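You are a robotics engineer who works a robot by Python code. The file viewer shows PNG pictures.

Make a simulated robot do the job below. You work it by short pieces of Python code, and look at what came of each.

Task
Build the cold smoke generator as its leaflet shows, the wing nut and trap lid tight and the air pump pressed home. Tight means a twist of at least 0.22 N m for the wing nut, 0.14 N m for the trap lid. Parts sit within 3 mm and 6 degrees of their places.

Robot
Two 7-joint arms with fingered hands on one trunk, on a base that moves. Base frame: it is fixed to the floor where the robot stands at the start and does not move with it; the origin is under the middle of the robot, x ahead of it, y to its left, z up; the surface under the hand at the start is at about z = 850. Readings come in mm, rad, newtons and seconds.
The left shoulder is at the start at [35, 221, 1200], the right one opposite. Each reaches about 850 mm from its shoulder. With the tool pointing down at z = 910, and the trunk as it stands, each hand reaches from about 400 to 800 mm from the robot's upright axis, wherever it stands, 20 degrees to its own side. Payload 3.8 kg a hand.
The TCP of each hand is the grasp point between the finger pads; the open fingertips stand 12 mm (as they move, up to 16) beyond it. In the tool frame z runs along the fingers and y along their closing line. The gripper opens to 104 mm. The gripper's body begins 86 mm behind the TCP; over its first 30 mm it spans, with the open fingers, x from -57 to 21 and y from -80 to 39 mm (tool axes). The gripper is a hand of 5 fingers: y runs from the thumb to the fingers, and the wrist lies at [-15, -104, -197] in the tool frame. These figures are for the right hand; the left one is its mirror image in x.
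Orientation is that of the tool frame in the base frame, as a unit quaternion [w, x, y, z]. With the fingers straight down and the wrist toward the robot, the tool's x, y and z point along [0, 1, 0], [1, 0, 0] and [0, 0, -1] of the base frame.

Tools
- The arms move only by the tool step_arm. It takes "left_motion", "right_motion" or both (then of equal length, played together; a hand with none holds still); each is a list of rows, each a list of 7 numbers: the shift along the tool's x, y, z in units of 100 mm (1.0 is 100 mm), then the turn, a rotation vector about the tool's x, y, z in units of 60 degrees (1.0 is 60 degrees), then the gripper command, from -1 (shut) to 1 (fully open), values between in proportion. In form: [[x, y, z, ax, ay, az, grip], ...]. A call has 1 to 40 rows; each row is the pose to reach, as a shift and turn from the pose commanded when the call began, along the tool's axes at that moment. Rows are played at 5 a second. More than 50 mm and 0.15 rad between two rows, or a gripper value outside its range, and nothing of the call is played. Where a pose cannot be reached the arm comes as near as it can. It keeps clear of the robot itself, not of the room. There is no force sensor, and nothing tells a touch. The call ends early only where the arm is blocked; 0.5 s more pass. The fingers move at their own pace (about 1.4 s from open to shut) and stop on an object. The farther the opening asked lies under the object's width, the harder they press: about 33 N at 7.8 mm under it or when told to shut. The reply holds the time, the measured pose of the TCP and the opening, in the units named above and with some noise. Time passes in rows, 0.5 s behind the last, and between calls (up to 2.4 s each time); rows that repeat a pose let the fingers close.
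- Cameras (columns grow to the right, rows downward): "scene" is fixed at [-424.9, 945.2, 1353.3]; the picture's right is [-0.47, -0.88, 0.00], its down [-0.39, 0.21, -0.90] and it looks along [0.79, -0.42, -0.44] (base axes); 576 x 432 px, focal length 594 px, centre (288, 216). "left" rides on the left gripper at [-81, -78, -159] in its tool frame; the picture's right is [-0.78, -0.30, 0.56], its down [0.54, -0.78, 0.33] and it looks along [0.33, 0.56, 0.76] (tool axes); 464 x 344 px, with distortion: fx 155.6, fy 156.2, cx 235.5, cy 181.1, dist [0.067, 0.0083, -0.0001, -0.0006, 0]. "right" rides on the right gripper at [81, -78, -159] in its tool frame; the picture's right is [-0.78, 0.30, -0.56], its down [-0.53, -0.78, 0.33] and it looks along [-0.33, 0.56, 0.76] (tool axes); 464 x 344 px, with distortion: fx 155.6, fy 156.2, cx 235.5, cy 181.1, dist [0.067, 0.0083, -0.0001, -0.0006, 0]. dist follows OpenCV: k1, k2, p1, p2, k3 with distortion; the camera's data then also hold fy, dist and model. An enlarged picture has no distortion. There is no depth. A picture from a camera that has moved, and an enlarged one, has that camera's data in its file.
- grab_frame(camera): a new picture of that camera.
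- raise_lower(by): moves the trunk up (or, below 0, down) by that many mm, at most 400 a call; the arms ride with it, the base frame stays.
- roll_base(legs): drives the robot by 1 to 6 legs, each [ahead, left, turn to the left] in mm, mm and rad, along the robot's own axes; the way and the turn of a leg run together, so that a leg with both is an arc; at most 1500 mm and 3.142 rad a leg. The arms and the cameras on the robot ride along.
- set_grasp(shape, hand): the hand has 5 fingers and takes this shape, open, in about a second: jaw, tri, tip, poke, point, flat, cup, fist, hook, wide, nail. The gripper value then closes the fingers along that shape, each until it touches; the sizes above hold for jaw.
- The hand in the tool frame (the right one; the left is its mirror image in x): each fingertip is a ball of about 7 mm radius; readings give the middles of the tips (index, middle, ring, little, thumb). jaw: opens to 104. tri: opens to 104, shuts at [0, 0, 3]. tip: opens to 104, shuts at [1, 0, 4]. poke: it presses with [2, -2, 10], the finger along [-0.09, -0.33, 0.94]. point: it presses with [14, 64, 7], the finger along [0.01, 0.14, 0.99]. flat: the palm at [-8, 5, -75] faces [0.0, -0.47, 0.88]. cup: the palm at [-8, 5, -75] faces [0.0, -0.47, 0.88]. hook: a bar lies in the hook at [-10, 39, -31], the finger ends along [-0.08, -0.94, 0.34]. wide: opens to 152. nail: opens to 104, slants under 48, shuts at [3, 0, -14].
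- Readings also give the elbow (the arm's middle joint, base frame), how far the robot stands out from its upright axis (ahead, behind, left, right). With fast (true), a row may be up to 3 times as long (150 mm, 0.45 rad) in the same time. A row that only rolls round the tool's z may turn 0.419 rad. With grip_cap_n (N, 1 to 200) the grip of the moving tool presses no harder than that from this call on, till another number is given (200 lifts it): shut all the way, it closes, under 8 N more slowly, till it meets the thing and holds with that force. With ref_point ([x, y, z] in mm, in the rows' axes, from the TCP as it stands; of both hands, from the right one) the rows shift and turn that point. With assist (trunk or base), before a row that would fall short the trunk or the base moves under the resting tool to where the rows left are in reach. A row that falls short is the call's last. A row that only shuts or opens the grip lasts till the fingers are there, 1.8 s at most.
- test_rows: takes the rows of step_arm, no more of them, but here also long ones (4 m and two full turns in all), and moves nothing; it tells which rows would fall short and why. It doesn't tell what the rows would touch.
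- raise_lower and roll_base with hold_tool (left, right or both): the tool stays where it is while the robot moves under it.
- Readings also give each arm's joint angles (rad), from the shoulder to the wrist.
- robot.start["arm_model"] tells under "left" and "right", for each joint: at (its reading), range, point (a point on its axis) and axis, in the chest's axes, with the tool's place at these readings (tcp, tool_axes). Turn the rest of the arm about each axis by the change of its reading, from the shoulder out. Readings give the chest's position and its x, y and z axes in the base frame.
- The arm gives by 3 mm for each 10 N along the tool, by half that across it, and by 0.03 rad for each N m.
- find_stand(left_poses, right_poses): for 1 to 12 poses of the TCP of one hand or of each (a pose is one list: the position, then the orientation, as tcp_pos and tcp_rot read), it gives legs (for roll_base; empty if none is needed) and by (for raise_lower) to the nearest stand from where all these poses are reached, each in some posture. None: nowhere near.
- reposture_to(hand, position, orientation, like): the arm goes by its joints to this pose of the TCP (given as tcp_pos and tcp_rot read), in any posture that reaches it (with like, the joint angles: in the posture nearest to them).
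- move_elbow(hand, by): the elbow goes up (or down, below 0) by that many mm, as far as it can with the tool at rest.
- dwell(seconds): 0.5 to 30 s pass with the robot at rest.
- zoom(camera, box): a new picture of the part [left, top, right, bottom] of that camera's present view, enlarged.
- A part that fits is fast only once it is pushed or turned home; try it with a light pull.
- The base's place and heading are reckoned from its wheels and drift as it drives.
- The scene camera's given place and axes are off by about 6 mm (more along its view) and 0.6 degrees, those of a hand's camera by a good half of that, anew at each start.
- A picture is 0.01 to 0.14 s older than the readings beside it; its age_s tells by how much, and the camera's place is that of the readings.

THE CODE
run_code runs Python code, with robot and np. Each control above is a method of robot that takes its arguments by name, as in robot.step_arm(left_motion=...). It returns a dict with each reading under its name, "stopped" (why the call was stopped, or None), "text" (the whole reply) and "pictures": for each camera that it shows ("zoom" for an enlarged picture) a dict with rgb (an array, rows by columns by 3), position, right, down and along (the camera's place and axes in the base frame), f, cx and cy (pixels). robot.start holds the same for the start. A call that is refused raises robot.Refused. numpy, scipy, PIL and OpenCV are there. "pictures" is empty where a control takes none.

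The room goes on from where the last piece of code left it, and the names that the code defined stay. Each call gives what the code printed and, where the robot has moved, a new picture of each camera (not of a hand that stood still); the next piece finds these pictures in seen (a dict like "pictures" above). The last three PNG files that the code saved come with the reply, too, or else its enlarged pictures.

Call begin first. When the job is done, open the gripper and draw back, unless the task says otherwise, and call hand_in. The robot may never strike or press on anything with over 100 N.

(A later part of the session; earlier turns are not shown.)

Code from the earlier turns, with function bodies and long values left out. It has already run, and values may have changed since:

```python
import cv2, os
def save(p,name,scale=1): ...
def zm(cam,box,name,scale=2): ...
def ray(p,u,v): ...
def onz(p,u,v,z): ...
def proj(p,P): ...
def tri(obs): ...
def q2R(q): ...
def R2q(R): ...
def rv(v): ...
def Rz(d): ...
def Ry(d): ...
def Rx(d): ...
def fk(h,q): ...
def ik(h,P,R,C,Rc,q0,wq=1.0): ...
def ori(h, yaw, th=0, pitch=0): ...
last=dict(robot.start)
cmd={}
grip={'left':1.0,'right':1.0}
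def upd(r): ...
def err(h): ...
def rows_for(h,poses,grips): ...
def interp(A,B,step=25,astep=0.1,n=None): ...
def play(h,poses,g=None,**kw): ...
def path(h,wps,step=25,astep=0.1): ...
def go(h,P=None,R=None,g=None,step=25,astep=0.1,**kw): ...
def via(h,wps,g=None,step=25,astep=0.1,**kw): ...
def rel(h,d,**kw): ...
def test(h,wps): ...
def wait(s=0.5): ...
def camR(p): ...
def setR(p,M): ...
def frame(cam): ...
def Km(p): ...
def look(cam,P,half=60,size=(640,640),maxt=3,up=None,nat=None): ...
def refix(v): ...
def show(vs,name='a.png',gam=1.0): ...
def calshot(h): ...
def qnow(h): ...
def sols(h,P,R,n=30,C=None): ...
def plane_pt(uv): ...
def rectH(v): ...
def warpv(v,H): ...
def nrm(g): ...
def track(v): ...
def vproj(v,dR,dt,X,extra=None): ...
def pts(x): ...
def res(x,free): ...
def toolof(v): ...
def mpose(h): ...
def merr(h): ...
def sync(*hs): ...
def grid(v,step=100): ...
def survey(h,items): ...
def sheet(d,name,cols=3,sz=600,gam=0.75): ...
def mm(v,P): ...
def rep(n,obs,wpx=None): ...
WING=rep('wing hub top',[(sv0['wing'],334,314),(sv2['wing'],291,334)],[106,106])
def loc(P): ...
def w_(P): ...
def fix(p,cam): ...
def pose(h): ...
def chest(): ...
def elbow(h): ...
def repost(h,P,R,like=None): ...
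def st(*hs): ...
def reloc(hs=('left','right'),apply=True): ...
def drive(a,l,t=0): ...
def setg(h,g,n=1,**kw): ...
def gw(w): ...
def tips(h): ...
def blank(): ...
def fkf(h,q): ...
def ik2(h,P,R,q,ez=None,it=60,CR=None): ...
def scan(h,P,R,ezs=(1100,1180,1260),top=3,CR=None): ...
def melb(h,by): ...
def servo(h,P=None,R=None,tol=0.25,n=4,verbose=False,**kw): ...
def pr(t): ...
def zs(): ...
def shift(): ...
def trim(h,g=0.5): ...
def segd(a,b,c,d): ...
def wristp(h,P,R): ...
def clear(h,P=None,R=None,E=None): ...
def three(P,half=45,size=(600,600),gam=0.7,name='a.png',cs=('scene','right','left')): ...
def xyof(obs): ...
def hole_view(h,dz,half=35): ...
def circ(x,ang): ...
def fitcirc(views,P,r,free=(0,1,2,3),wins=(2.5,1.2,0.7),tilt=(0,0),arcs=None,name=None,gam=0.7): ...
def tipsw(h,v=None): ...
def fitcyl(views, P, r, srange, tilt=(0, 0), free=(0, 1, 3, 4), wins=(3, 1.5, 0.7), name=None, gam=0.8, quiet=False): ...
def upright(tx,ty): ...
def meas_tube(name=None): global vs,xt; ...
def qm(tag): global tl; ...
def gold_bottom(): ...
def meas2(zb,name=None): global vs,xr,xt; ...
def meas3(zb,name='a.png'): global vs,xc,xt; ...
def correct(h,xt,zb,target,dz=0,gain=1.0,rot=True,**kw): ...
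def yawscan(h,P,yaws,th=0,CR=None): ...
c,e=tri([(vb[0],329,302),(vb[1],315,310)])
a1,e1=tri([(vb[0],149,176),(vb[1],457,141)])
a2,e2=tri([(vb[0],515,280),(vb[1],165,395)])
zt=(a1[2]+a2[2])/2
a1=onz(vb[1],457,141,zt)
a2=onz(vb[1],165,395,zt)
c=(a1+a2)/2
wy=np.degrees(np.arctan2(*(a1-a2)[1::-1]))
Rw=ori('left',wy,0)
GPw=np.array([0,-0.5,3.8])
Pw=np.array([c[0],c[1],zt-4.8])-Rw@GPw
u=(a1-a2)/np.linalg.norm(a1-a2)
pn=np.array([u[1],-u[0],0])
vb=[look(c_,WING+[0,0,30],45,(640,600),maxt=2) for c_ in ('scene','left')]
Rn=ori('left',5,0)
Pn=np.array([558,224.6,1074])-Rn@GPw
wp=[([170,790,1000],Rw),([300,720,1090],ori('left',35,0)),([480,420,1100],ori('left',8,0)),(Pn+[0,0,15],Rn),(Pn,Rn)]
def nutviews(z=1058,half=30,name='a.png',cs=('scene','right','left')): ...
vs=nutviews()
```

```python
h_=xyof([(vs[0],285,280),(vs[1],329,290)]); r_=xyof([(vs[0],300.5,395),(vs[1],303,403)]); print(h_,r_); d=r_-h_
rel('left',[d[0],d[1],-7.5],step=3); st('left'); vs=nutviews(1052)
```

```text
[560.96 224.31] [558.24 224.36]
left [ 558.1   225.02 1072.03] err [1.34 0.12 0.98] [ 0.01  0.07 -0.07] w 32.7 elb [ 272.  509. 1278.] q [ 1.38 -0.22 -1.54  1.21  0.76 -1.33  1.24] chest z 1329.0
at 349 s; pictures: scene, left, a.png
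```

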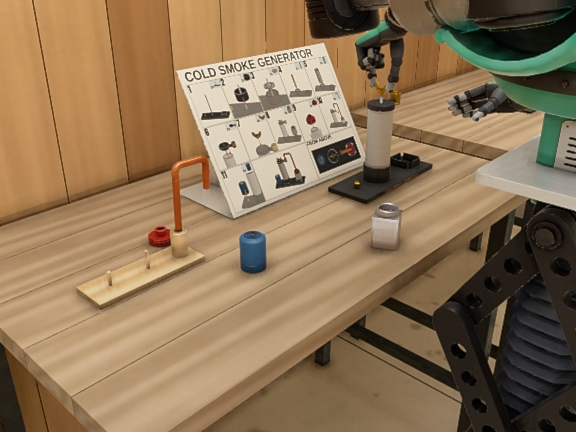

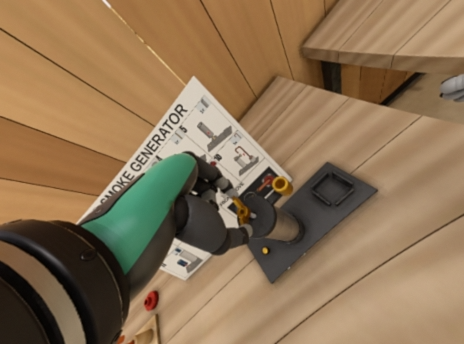

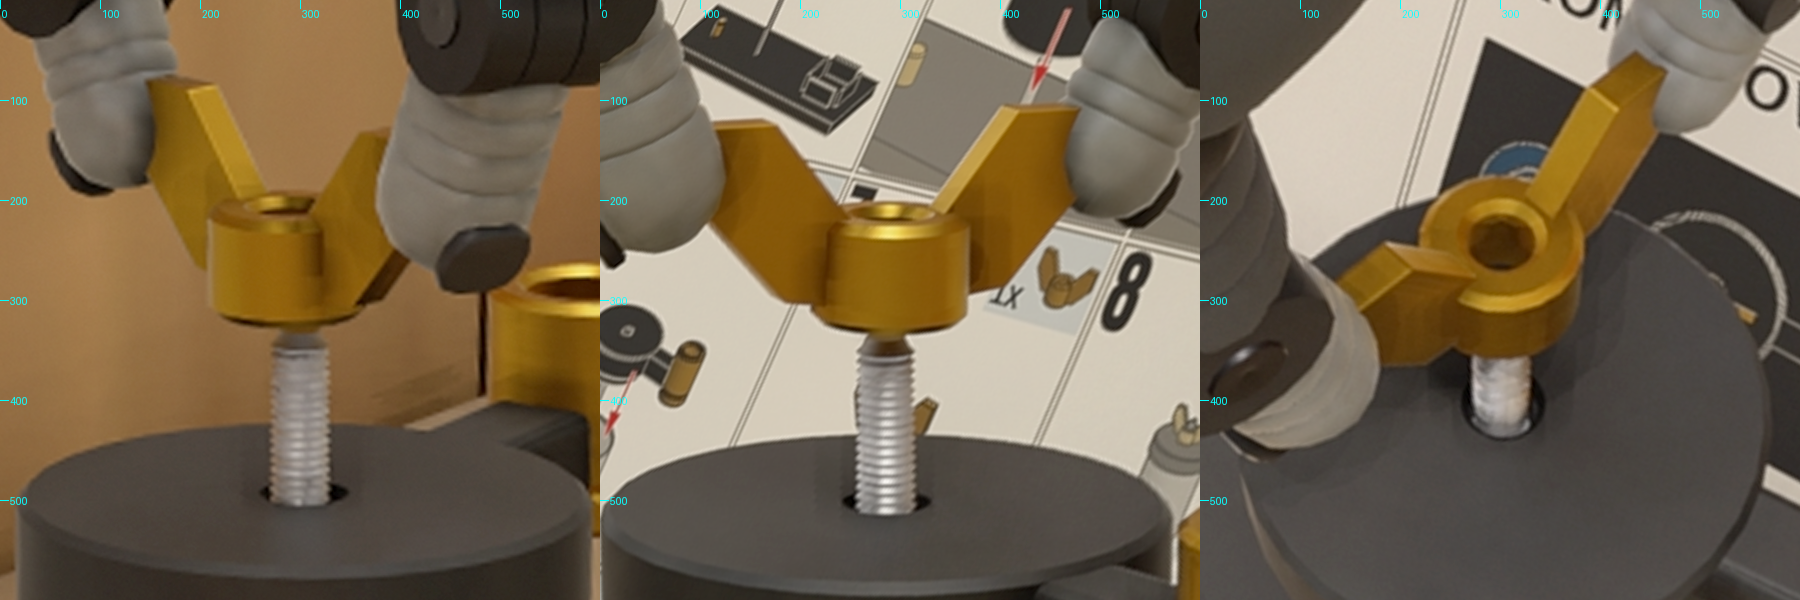

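```python
h_=xyof([(vs[0],286,295),(vs[1],290,300)]); r_=xyof([(vs[0],300.5,345),(vs[1],286,350)]); d=r_-h_; print(d)
rel('left',[d[0],d[1],0]); v0=nutviews(1052,name='b.png',cs=('scene','right'))
rel('left',[0,0,-6],step=1.2); st('left'); vs=nutviews(1052)
```

```text
[-0.81 -1.2 ]
left [ 558.15  224.86 1063.72] err [ 2.21  1.16 -1.33] [-0.1   0.02  0.05] w 32.7 elb [ 272.  505. 1272.] q [ 1.37 -0.22 -1.55  1.21  0.75 -1.33  1.25] chest z 1328.5
at 350 s; pictures: scene, left, b.png, a.png
```

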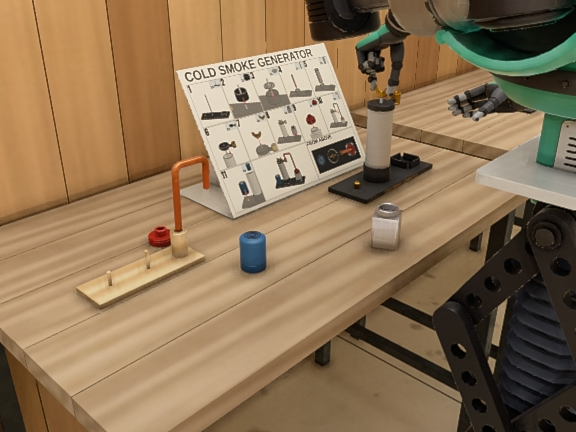

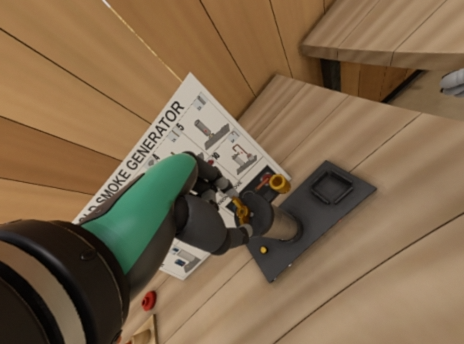

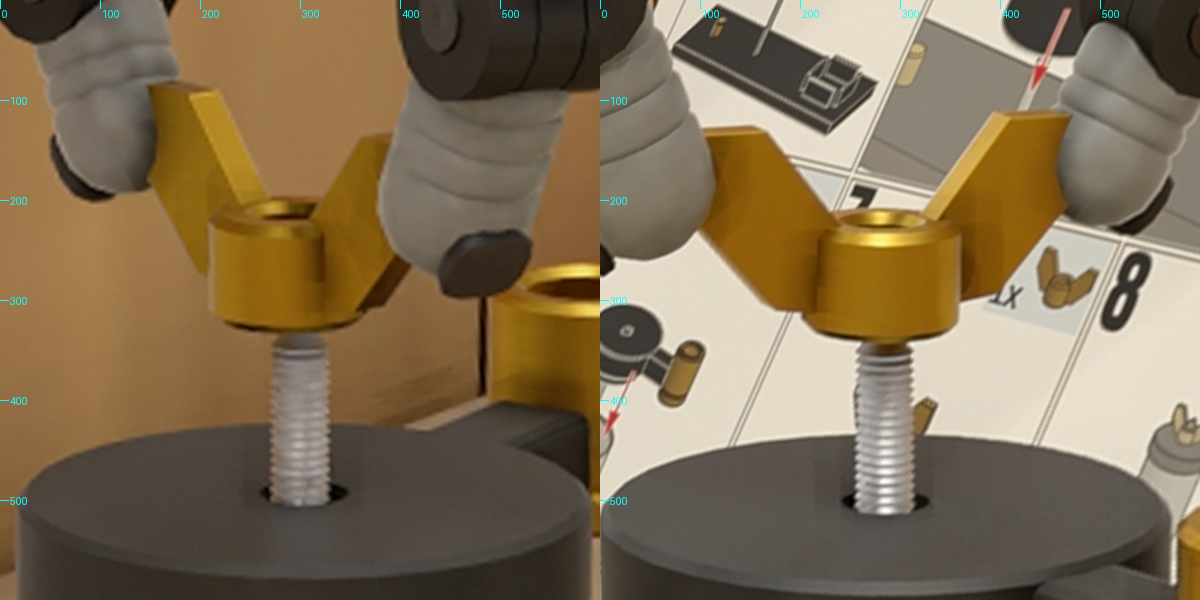

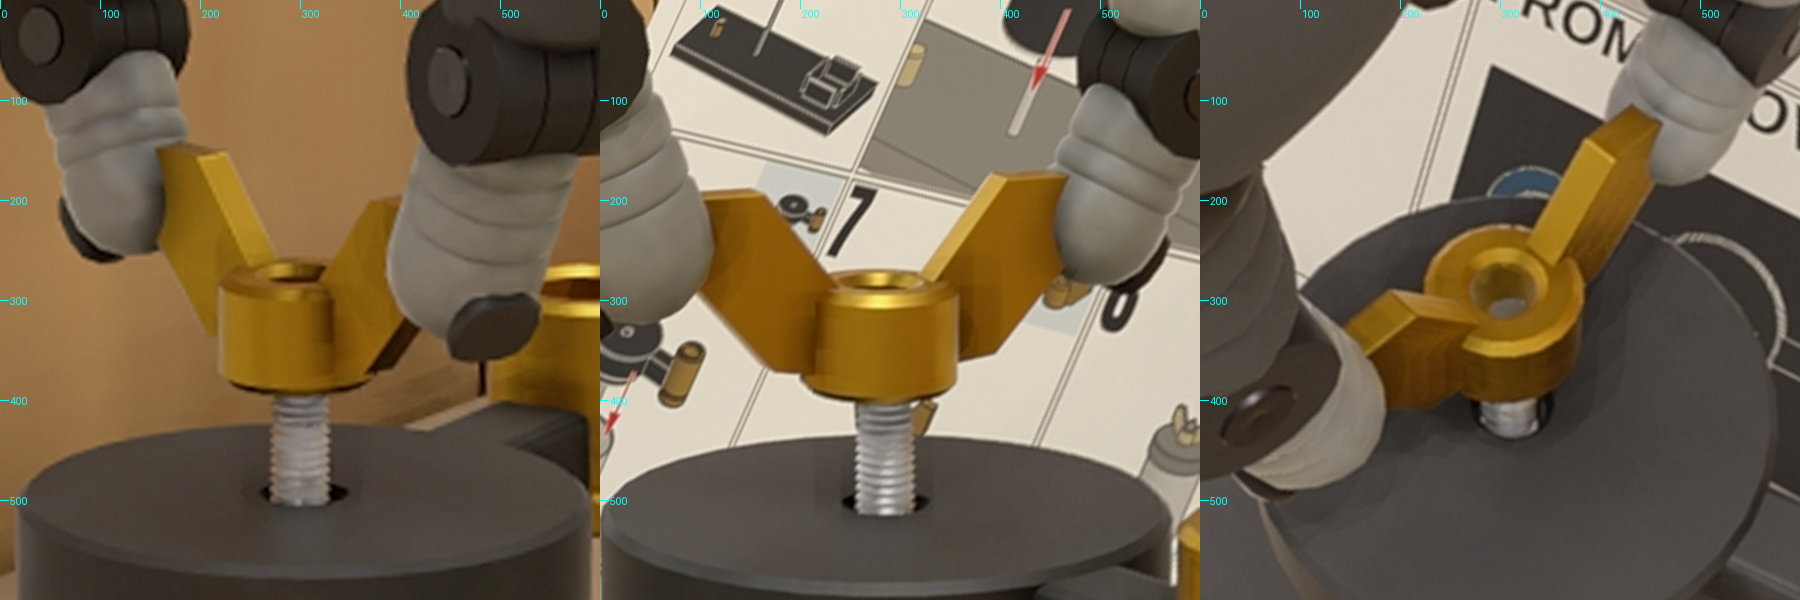

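```python
def gold(v):
    hsv=cv2.cvtColor(v['rgb'],cv2.COLOR_RGB2HSV); return (hsv[...,1]>190)&(hsv[...,0]>12)&(hsv[...,0]<30)&(hsv[...,2]>45)
def nutgap():
    v=look('scene',[558,224.6,1045],30,(600,600),maxt=2); m=gold(v)[:,285:315].mean(1)>0.5; m[480:]=False; b=np.where(m)[0].max()
    lid=proj(v,np.array([558,224.4,1031.5])-7.3*np.array([.807,-.591,0]))[1]; return (lid-b)*0.1/0.97,v
out=[]
g,v=nutgap(); print('gap',round(g,2))
for i in range(4):
    rel('left',[-0.1 if i else 0,-0.2 if i==0 else 0,-2.2],step=1.1); g2,v=nutgap(); print('gap',round(g2,2),merr('left')[0],tips('left')[[0,4]].tolist()); out.append(grid(v)[100:550,100:520])
    if g-g2<0.9: break
    g=g2
show(out,'a.png',.8)
```

```text
gap 12.68
gap 10.93 [-0.01  0.32 -1.2 ] [[-0.6, 23.6, 5.4], [-1.2, -25.8, 3.1]]
gap 9.38 [ 0.72 -0.03  0.27] [[-0.6, 23.6, 5.4], [-1.2, -25.8, 3.1]]
gap 7.22 [ 1.33 -0.36 -0.45] [[-0.6, 23.6, 5.4], [-1.2, -25.8, 3.1]]
gap 5.16 [0.75 1.34 0.95] [[-0.6, 23.6, 5.4], [-1.2, -25.8, 3.1]]
at 354 s; pictures: scene, left, a.png
```

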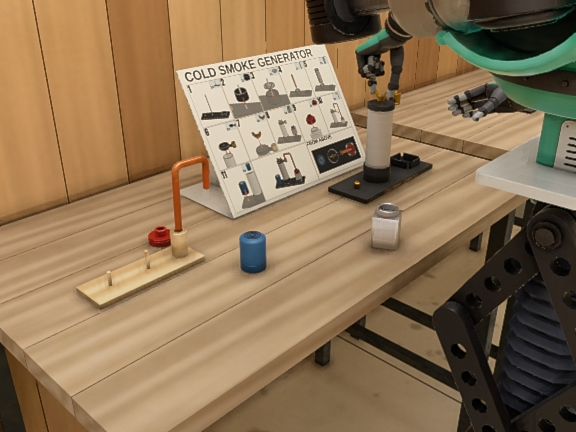

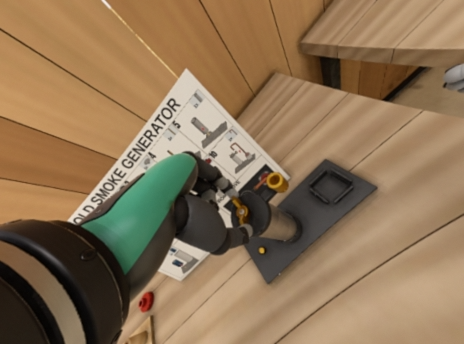

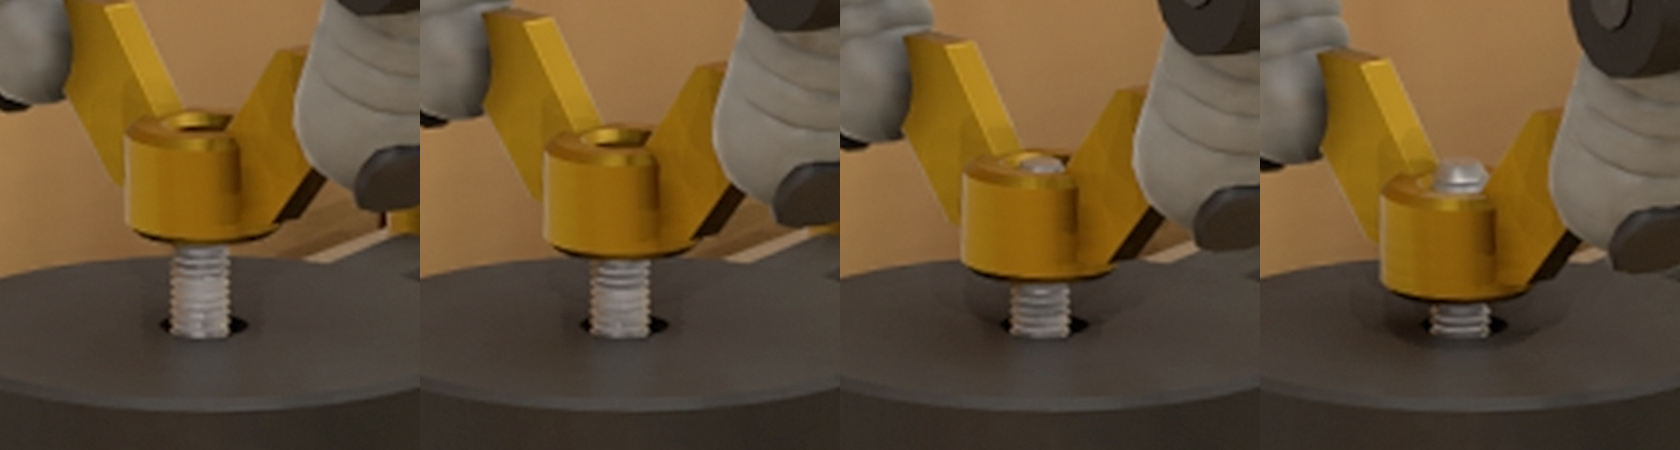

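```python
g=g2; out=[]
for i in range(4):
    rel('left',[0,0,-1.4],step=0.7); g2,v=nutgap(); print('gap',round(g2,2),merr('left')[0],tips('left')[[0,4]].tolist()); out.append(grid(v)[100:550,100:520])
    if g-g2<0.4: break
    g=g2
show(out,'a.png',.8)
```

```text
gap 5.16 [1.15 0.98 0.69] [[-0.6, 23.6, 5.4], [-1.2, -25.8, 3.1]]
at 355 s; pictures: scene, a.png
```

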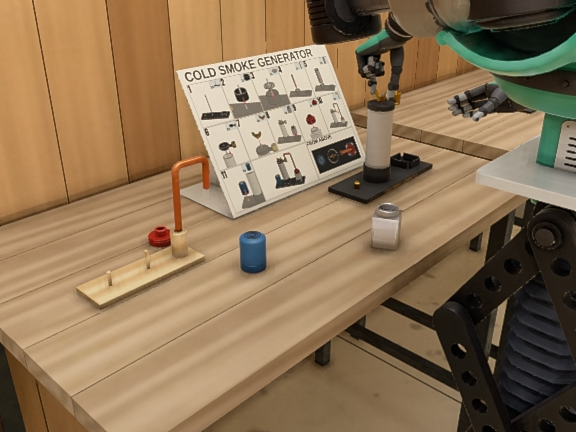

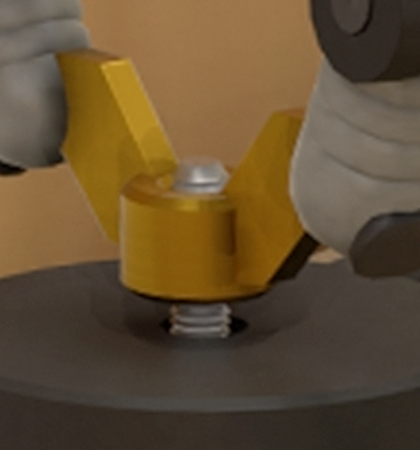

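```python
def turn(h,deg,dz=0,ctr=None,astep=6,**kw):
    P,R=cmd[h]
    if ctr is None:
        t=tips(h); ctr=P+R@((t[0]+t[4])/2)
    n=max(1,int(np.ceil(abs(deg)/astep))); ps=[]
    for i in range(1,n+1):
        M=Rz(deg*i/n); ps.append((ctr+M@(P-ctr)+[0,0,dz*i/n],M@R))
    return play(h,ps,**kw)
def yawof(h,meas=True):
    R=mpose(h)[1] if meas else cmd[h][1]; return np.degrees(np.arctan2(R[1,1],R[0,1]))
def plate():
    v=look('scene',[545,230,880],150,(900,600),maxt=2); return v
pl0=plate()
turn('left',-35,-0.2,astep=4); g2,v1_=nutgap(); print('gap',round(g2,2)); st('left'); print(tips('left')[[0,4]].tolist())
turn('left',-37,-0.2,astep=4); g2,v2_=nutgap(); print('gap',round(g2,2)); st('left'); print(tips('left')[[0,4]].tolist())
vr=look('right',[558,224.6,1045],30,(600,600),maxt=2); show([grid(v1_),grid(v2_),grid(vr)],'a.png',.8)
```

```text
gap 5.26
left [ 556.17  223.66 1054.53] err [ 0.14  0.92 -0.11] [ 0.17 -0.34  0.01] w 34.2 elb [ 268.  548. 1266.] q [ 1.38 -0.08 -1.54  1.25  1.03 -0.98  0.57] chest z 1324.5
[[-0.6, 23.6, 5.4], [-0.1, -25.9, 2.9]]
gap 4.95
left [ 556.86  223.46 1054.54] err [1.24 1.37 0.1 ] [-0.12 -0.31 -0.21] w 34.7 elb [ 270.  528. 1264.] q [ 1.35 -0.15 -1.46  0.96  1.6  -0.98 -0.52] chest z 1326.0
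[[0.7, 24.5, 3.8], [-0.2, -26.8, 2.3]]
at 359 s; pictures: scene, left, a.png
```

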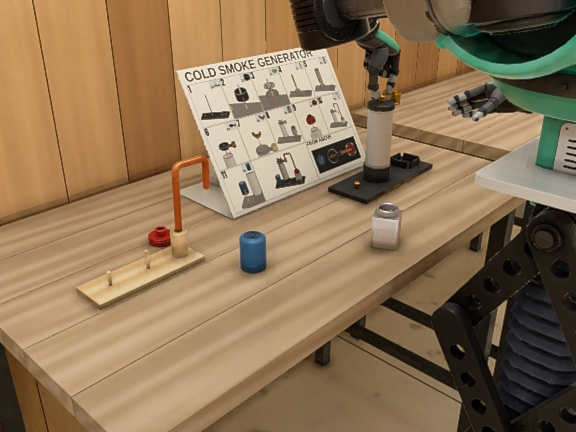

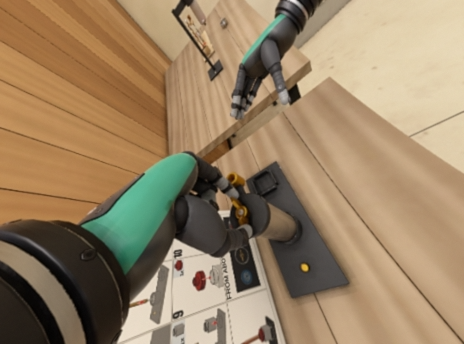

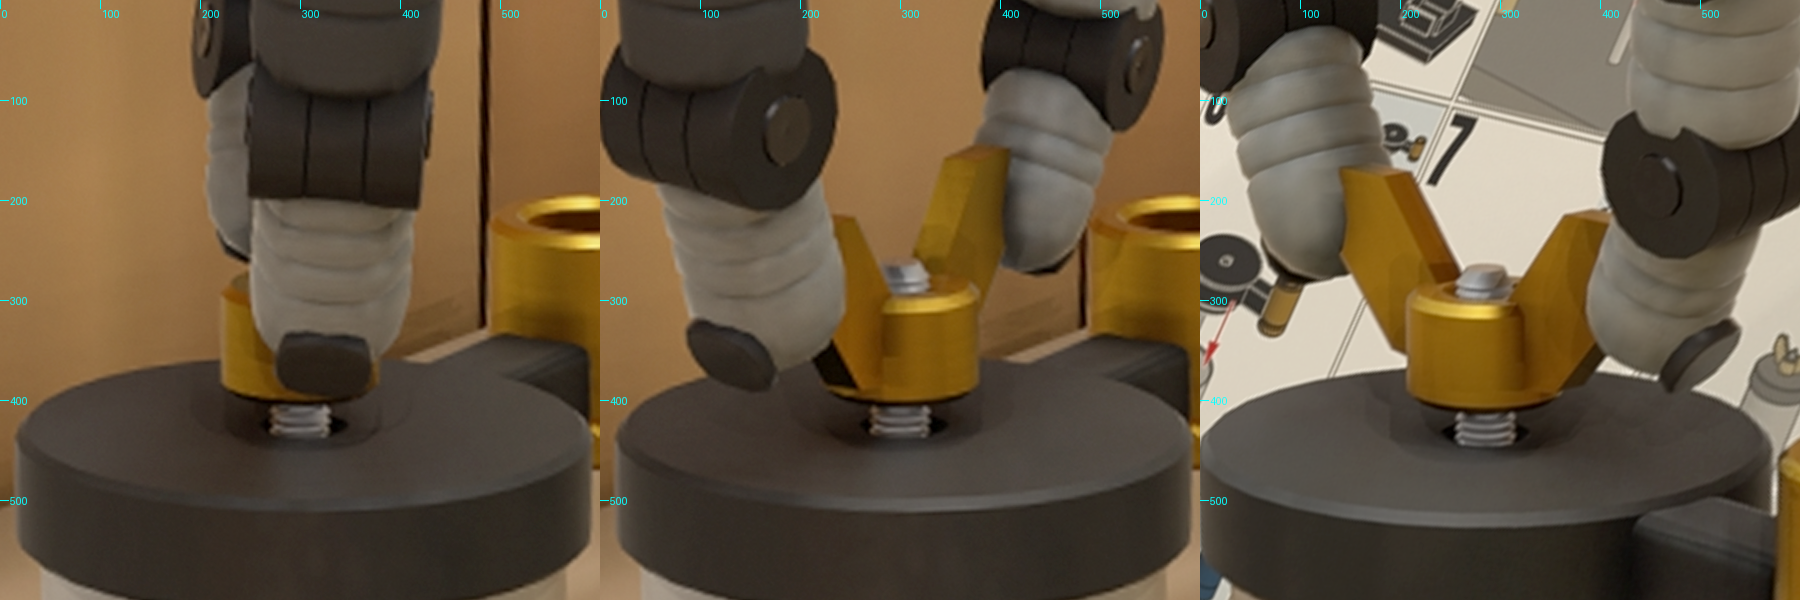

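```python
setg('left',gw(58),2); rel('left',[0,0,60],step=12); g2,v2_=nutgap(); print('gap',g2)
via('left',[([500,380,1140],ori('left',-30,10)),([420,540,1150],ori('left',-15,30))]); trim('left',.6); st('left')
via('right',[([530,20,1100],ori('right',20,40)),([540,110,1130],ori('right',60,10))]); 
r=upd(robot.set_grasp(shape='tip',hand='right')); grip['right']=1; setg('right',gw(60)); trim('right',.6); st('right'); print(tips('right')[[0,4]])
NC=np.array([558,224.5,1055.])
def arcw(h,P,y0,y1,n=8): return [(P,ori(h,y,0)) for y in np.linspace(y0,y1,n)]
print(test('right',[(NC+[0,0,50],ori('right',113,0))]+arcw('right',NC,113,-50)+arcw('right',NC,-50,135)))
show(grid(v2_),'a.png',.8)
```

```text
gap 4.950205891263643
left [ 418.    541.97 1147.39] err [-0.8   0.79 -1.05] [-0.05 -0.07 -0.04] w 58.8 elb [  39.  788. 1306.] q [ 1.37  1.13 -1.38  1.92  1.88 -0.87  0.21] chest z 1330.3
right [ 539.64  107.8  1129.12] err [-0.15 -0.88 -0.35] [-0.01 -0.05 -0.01] w 60.6 elb [ 263. -136. 1184.] q [ 0.12  1.    0.23  1.91  1.53 -1.53 -0.36] chest z 1330.4
[[  0.2  37.4   4. ]
 [  0.3 -37.7   3.5]]
every row is in reach
right fingertips at the last pose, as now bent (base frame): [[532.0, 252.0, 1052.0], [567.0, 230.0, 1103.0], [581.0, 239.0, 1111.0], [590.0, 245.0, 1117.0], [585.0, 199.0, 1053.0]]
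at 372 s; pictures: scene, right, left, a.png
```

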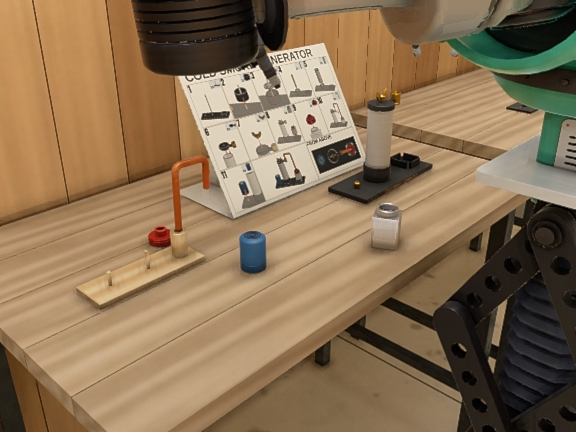

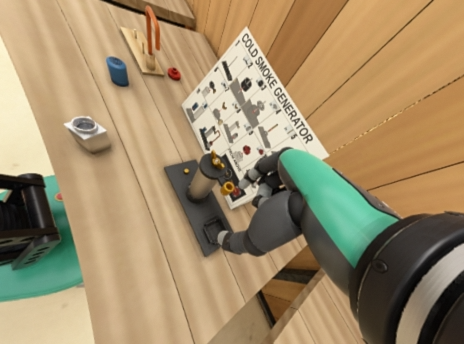

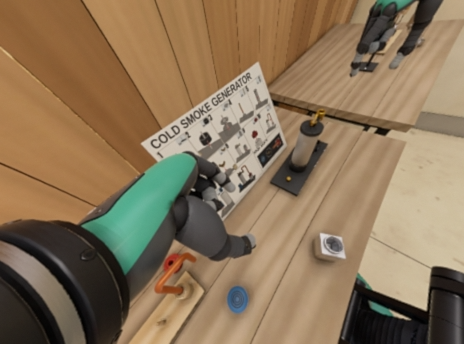

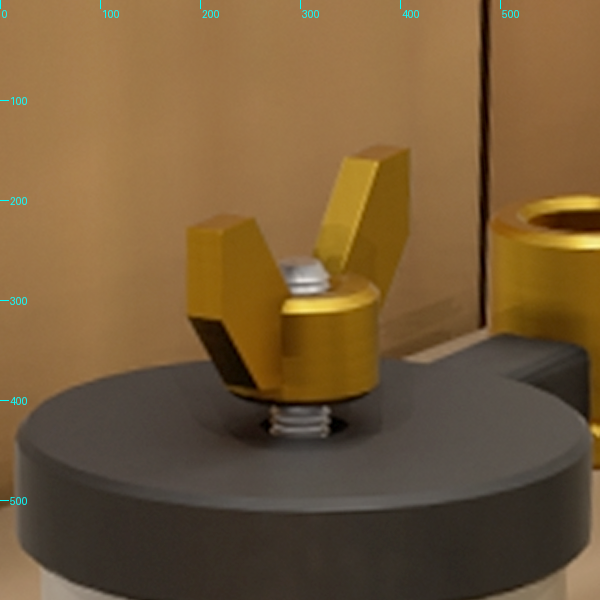

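```python
WP=np.array([(5.5,1),(11,1.5),(19.8,12),(19.8,21),(13.8,21),(5.5,11)])
def nutmask(v,c,ang,S=2):
    H,W=v['rgb'].shape[:2]; m=np.zeros((H,W),np.uint8); u=np.array([np.cos(ang),np.sin(ang),0]); n=np.array([-u[1],u[0],0]); parts=[]
    for s in (1,-1): parts.append(np.array([c+s*r*u+t*n+[0,0,z] for r,z in WP for t in (-2,2)]))
    a=np.linspace(0,2*np.pi,24); parts.append(np.array([c+[7.4*np.cos(x),7.4*np.sin(x),z] for x in a for z in (0.8,10.8)]))
    for p in parts: cv2.fillConvexPoly(m,cv2.convexHull(((proj(v,p)-.5)*16).astype(np.int32)),255,cv2.LINE_AA,4)
    return m/255.
def gold2(v):
    hsv=cv2.cvtColor(v['rgb'],cv2.COLOR_RGB2HSV); return ((hsv[...,1]>195)&(hsv[...,0]>12)&(hsv[...,0]<32)&(hsv[...,2]>40))
from scipy.optimize import minimize
def fitnut(v,zb,a0=None,c0=(558,224.5),xy=True):
    g=cv2.morphologyEx(gold2(v).astype(np.uint8),cv2.MORPH_CLOSE,np.ones((7,7))).astype(float)*2-1
    sc_=lambda x:-(nutmask(v,np.array([c0[0]+x[1],c0[1]+x[2],zb]),np.radians(x[0]))*g).sum()
    As=np.arange(0,180,6) if a0 is None else a0+np.arange(-24,25,4)
    a=As[np.argmin([sc_([a,0,0]) for a in As])]
    r=minimize(sc_,[a,0,0],method='Nelder-Mead',options=dict(initial_simplex=[[a,0,0],[a+3,0,0],[a,1,0],[a,0,1]],xatol=.05,fatol=5))
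    x=r.x; m=nutmask(v,np.array([c0[0]+x[1],c0[1]+x[2],zb]),np.radians(x[0])); im=grid(v); cv2.drawContours(im,cv2.findContours((m>.5).astype(np.uint8),cv2.RETR_EXTERNAL,cv2.CHAIN_APPROX_NONE)[0],-1,(255,0,0),1)
    return x[0],np.array(c0)+x[1:],im
GPr=np.array([0,0,3.8])
go('right',NC+[0,0,45],ori('right',113,0),step=18); setg('right',gw(50)); trim('right',.5); st('right')
v=look('right',[558,224.5,1048],32,(500,500),maxt=2); a,c,im=fitnut(v,1035.5); print(a,c); show(im,'a.png')
```

```text
right [ 559.23  224.03 1100.98] err [ 0.62 -0.23  0.49] [-0.11  0.03  0.06] w 48.4 elb [ 357.  -32. 1176.] q [ 0.73  0.72 -0.38  1.56  1.53 -1.78 -1.12] chest z 1330.4
115.11112484202539 [558.35 225.21]
at 375 s; pictures: scene, right, a.png
```

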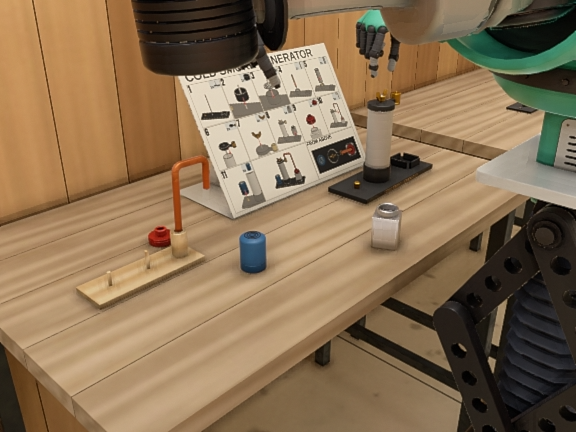

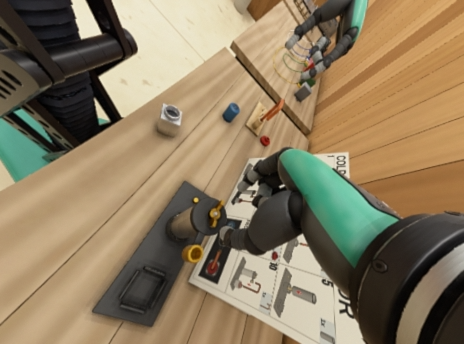

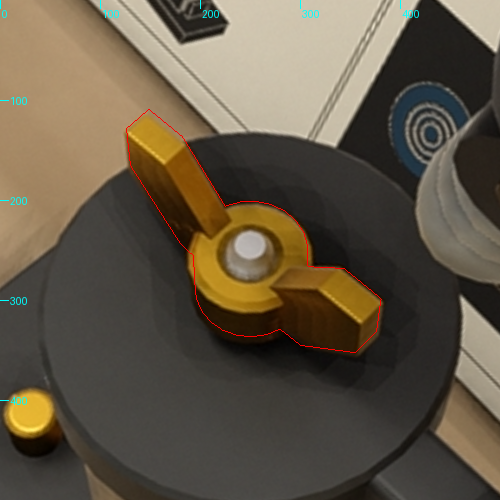

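```python
ZN=1035.5   # nut bottom
NC=np.array([558.0,224.7,ZN+16.2+3.8])
go('right',NC+[0,0,12],ori('right',114.5,0),step=10); trim('right',.4); go('right',NC,step=5); st('right')
v1_=look('scene',[558,224.6,1045],36,(500,500),maxt=2)
setg('right',-1,2,grip_cap_n=6); print(last['right_gripper_width'],tips('right')[[0,4]].tolist())
v2_=look('right',[558,224.5,1048],36,(500,500),maxt=2)
turn('right',-80,-0.25,ctr=cmd['right'][0],astep=6); st('right'); print(tips('right')[[0,4]].tolist())
v3_=look('scene',[558,224.6,1045],36,(500,500),maxt=2)
show([grid(v1_),grid(v2_),grid(v3_)],'a.png',.8)
```

```text
right [ 556.83  224.78 1056.84] err [-1.17  0.08  1.34] [ 0.02  0.02 -0.07] w 48.6 elb [ 346.  -34. 1167.] q [ 0.66  0.71 -0.4   1.53  1.5  -1.71 -1.2 ] chest z 1330.4
33.1 [[-0.4, 23.1, 4.0], [-0.7, -26.9, 3.4]]
right [ 557.21  226.26 1059.14] err [-0.79  1.56  3.89] [ 0.35  0.08 -0.04] w 0.0 elb [ 279.  -81. 1136.] q [ 0.27  0.79 -0.24  2.1   0.73 -1.39  0.31] chest z 1328.8
[[2.0, 4.1, 4.3], [-0.7, -4.4, 2.2]]
at 382 s; pictures: scene, right, a.png
```

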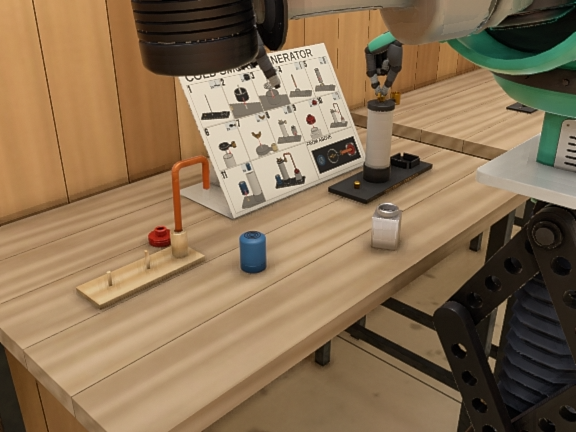

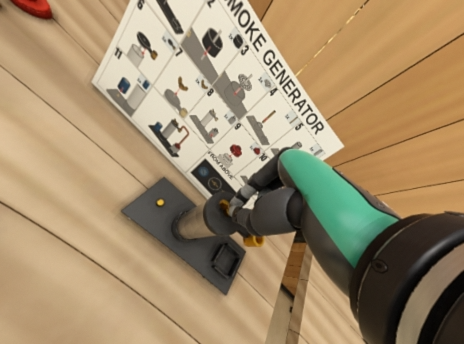

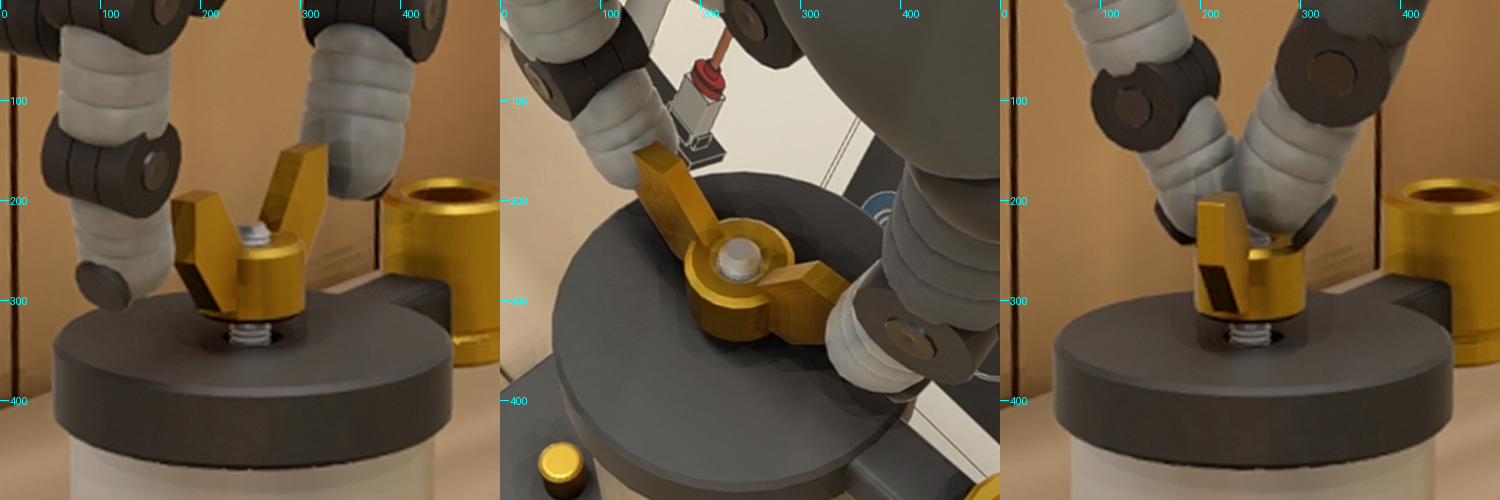

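```python
rel('right',[0,0,22],step=8); setg('right',gw(18),2,grip_cap_n=200); st('right'); print(tips('right')[[0,4]].tolist())
v=look('right',[558,224.5,1048],32,(500,500),maxt=2); a,c,im=fitnut(v,1035.5); print(a,c)
g2,v2_=nutgap(); print('gap',g2); show([im,grid(v2_)],'a.png')
print(test('right',arcw('right',cmd['right'][0],34,170)+arcw('right',NC,170,-60)))
```

```text
right [ 556.83  224.36 1077.59] err [-1.17 -0.34  0.34] [0.21 0.34 0.11] w 15.2 elb [ 287.  -78. 1139.] q [ 0.31  0.79 -0.23  2.11  0.76 -1.44  0.31] chest z 1329.9
[[-0.3, 16.2, 4.4], [0.3, -16.8, 2.7]]
132.516793510825 [558.67 224.42]
gap 5.053298674768797
every row is in reach
right fingertips at the last pose, as now bent (base frame): [[565.0, 212.0, 1053.0], [548.0, 225.0, 1104.0], [532.0, 219.0, 1112.0], [522.0, 215.0, 1119.0], [549.0, 241.0, 1054.0]]
at 385 s; pictures: scene, right, a.png
```

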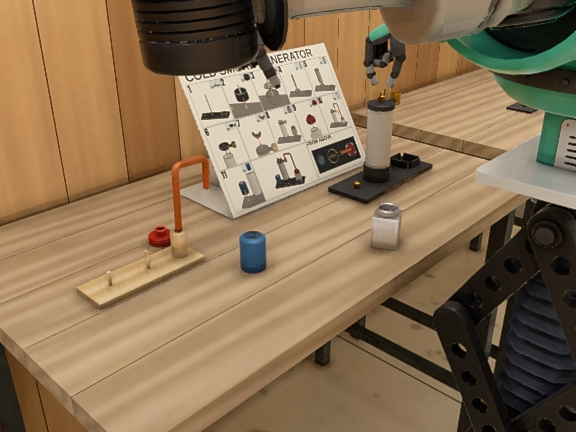

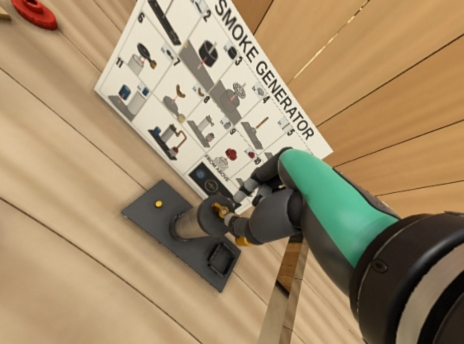

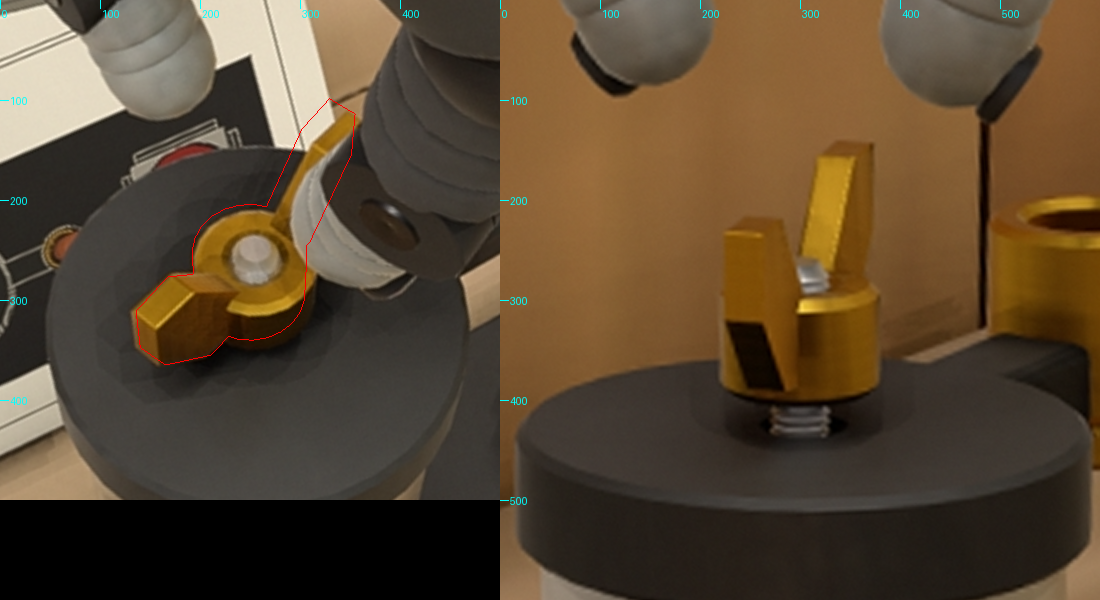

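```python
NX=np.array([558.2,224.6])
def npose(yaw,zb,up=0):
    R=ori('right',yaw,0); return (np.array([NX[0],NX[1],zb+14+up])-R@np.array([0,-0.3,3.6]),R)
def sweep(y0,y1,z0,z1,up=0,astep=7):
    n=max(1,int(np.ceil(abs(y1-y0)/astep))); return [npose(y0+(y1-y0)*i/n,z0+(z1-z0)*i/n,up) for i in range(1,n+1)]
go('right',*npose(34,ZN),step=6); st('right')
v1_=look('scene',[558,224.6,1045],36,(500,500),maxt=2)
play('right',sweep(34,-48,ZN,ZN,astep=5)); st('right'); print(tips('right')[[0,4]].tolist())
v2_=look('right',[558,224.5,1048],36,(500,500),maxt=2); v3_=look('scene',[558,224.6,1045],36,(500,500),maxt=2)
show([grid(v1_),grid(v2_),grid(v3_)],'a.png',.8)
```

```text
right [ 558.4   224.45 1054.5 ] err [-0.05 -0.32  1.4 ] [0.17 0.28 0.09] w 15.3 elb [ 278.  -78. 1135.] q [ 0.27  0.79 -0.24  2.1   0.72 -1.38  0.31] chest z 1329.9
right [ 558.52  225.32 1053.97] err [0.12 0.94 0.87] [-0.05 -0.17  0.31] w 16.3 elb [ 388.  -25. 1232.] q [ 1.11  0.8  -1.24  1.92  0.7  -2.02  2.07] chest z 1326.1
[[-0.3, 16.2, 4.4], [0.4, -18.0, 3.5]]
at 390 s; pictures: scene, right, a.png
```

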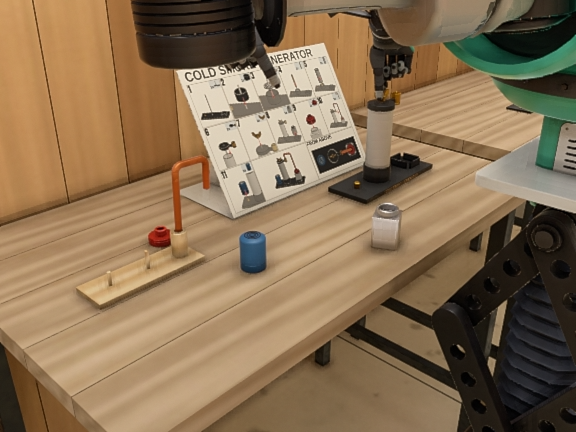

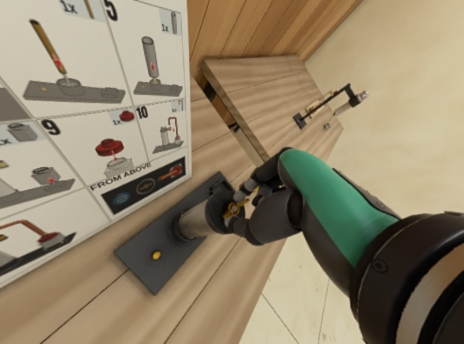

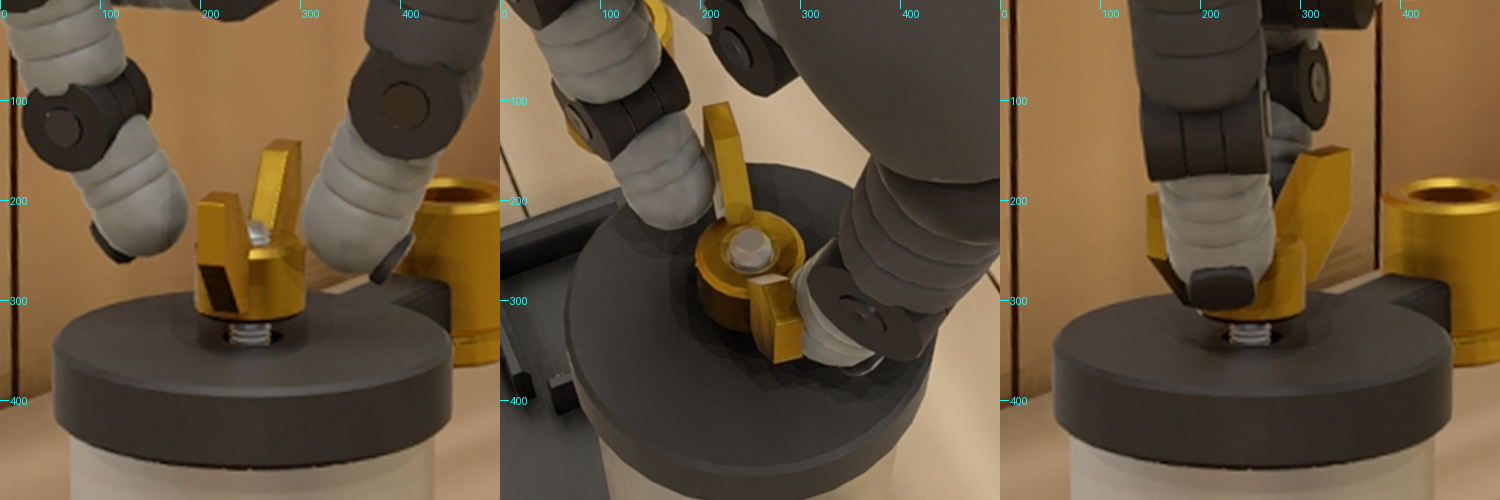

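```python
YW=-48
def reset_to(y1):
    global YW
    play('right',[npose(YW+5,ZN,1),npose(YW+8,ZN,7),npose(YW+8,ZN,14),npose(YW+8,ZN,21)]+sweep(YW+8,y1,ZN,ZN,21,8)); YW=y1; trim('right',.3)
def nutstate(a0=None):
    v=look('right',[558,224.5,1046],32,(500,500),maxt=1); a,c,im=fitnut(v,ZN,a0); g,vs_=nutgap(); return a,c,g,im,vs_
def stroke(y1,dz=0.0,astep=6):
    global YW,ZN
    play('right',[npose(YW,ZN,14),npose(YW,ZN,7),npose(YW,ZN,2),npose(YW,ZN,0)]+sweep(YW,y1,ZN,ZN+dz,0,astep)); YW=y1; ZN+=dz
    print('   end of stroke: err',*merr('right'),tips('right')[[0,4]].tolist(),'q',qnow('right'))
out=[]
reset_to(148); a,c,g,im,v=nutstate(100); print('wing',round(a,1),c,'gap',round(g,2)); out.append(im)
assert abs(a-100)<10
stroke(-34,-0.5)
reset_to(162); a,c,g,im,v=nutstate(112); print('wing',round(a,1),c,'gap',round(g,2)); out+= [im,grid(v)[100:]]; st('right')
show(out,'a.png',.8)
```

```text
wing 102.3 [557.8  225.08] gap 4.95
   end of stroke: err [-2.29  0.18 -0.11] [ 0.01  0.24 -0.1 ] [[-0.6, 14.6, 4.1], [-2.2, -15.6, 2.8]] q [ 1.11  0.89 -1.27  2.    0.67 -1.87  1.89]
wing 118.5 [557.52 225.01] gap 4.54
right [ 558.1   225.49 1074.36] err [0.13 0.56 0.53] [0.2  0.12 0.22] w 18.8 elb [ 408.   -4. 1268.] q [ 1.29  0.74 -1.25  1.21  1.92 -1.88 -1.95] chest z 1327.0
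at 410 s; pictures: scene, right, a.png
```

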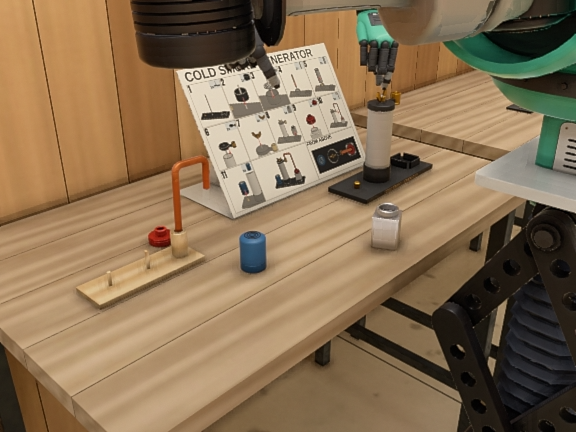

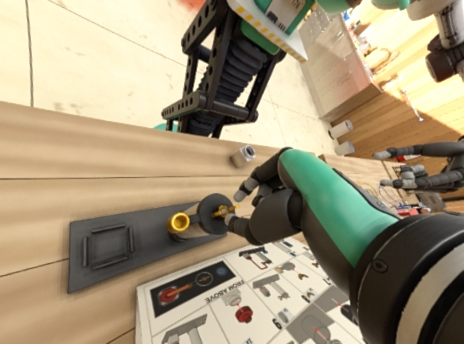

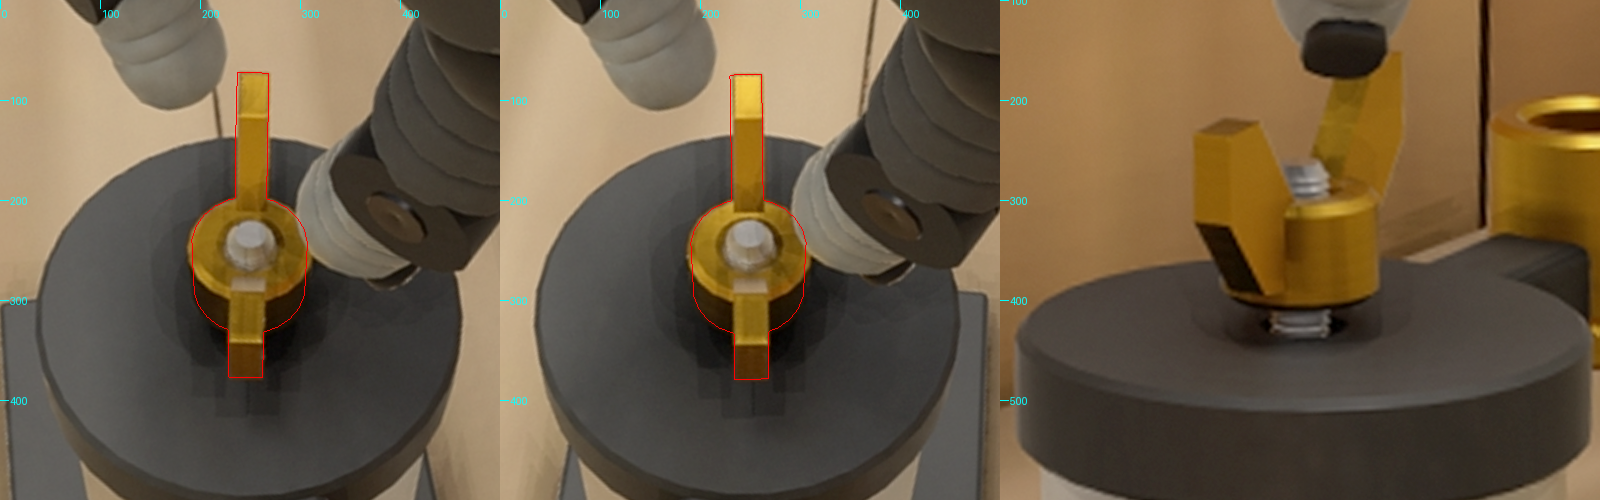

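```python
def guarded(y1,seg=50,lim=0.55,verbose=False,astep=6):
    global YW,ZN
    play('right',[npose(YW,ZN,14),npose(YW,ZN,7),npose(YW,ZN,2),npose(YW,ZN,0)]); return push(y1,seg,lim,verbose,astep)
def push(y1,seg=50,lim=0.55,verbose=False,astep=6):
    global YW,ZN
    n=int(np.ceil(abs(y1-YW)/seg-1e-6)); log=[]
    for y in np.linspace(YW,y1,n+1)[1:]:
        dz=(y-YW)/360; play('right',sweep(YW,y,ZN,ZN+dz,0,astep)); YW=y; ZN+=dz
        e,a=merr('right'); t=tips('right'); log.append((round(y),round(a[2],2),round(t[4,0]-t[0,0],1),last['right_gripper_width']))
        if verbose: print('   ',log[-1],e,t[[0,4]].tolist())
        if a[2]>lim or abs(t[4,0]-t[0,0])>4.5: print('   lag!',log); return False
    if not verbose: print('   ',log)
    return True
out=[]
for k in range(4):
    if not guarded(-34): break
    reset_to(162); a,c,g,im,v=nutstate(118); print('wing',round(a,1),c,'gap',round(g,2)); out.append(grid(v)[100:550,100:520])
    if abs(a-118)>8: break
show(out,'a.png',.8)
```

```text
[(113, np.float64(-0.03), np.float64(-0.1), 18.0), (64, np.float64(-0.07), np.float64(0.3), 16.9), (15, np.float64(0.08), np.float64(0.3), 19.2), (-34, np.float64(0.21), np.float64(0.3), 17.0)]
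wing 116.0 [555.79 224.07] gap 4.02
    [(113, np.float64(0.09), np.float64(0.3), 19.5), (64, np.float64(-0.02), np.float64(0.2), 15.6), (15, np.float64(-0.25), np.float64(0.1), 18.9), (-34, np.float64(0.06), np.float64(0.1), 18.2)]
wing 116.1 [556.81 224.28] gap 3.61
    [(113, np.float64(0.03), np.float64(-0.7), 18.6), (64, np.float64(0.06), np.float64(-0.1), 17.1), (15, np.float64(-0.04), np.float64(-0.1), 18.5), (-34, np.float64(0.01), np.float64(-0.1), 19.3)]
wing 115.7 [556.29 225.09] gap 3.2
    [(113, np.float64(0.03), np.float64(0.1), 20.1), (64, np.float64(0.19), np.float64(0.1), 18.6), (15, np.float64(-0.14), np.float64(0.1), 18.0), (-34, np.float64(-0.02), np.float64(0.1), 18.2)]
wing 115.5 [556.44 224.45] gap 2.79
at 474 s; pictures: scene, a.png
```

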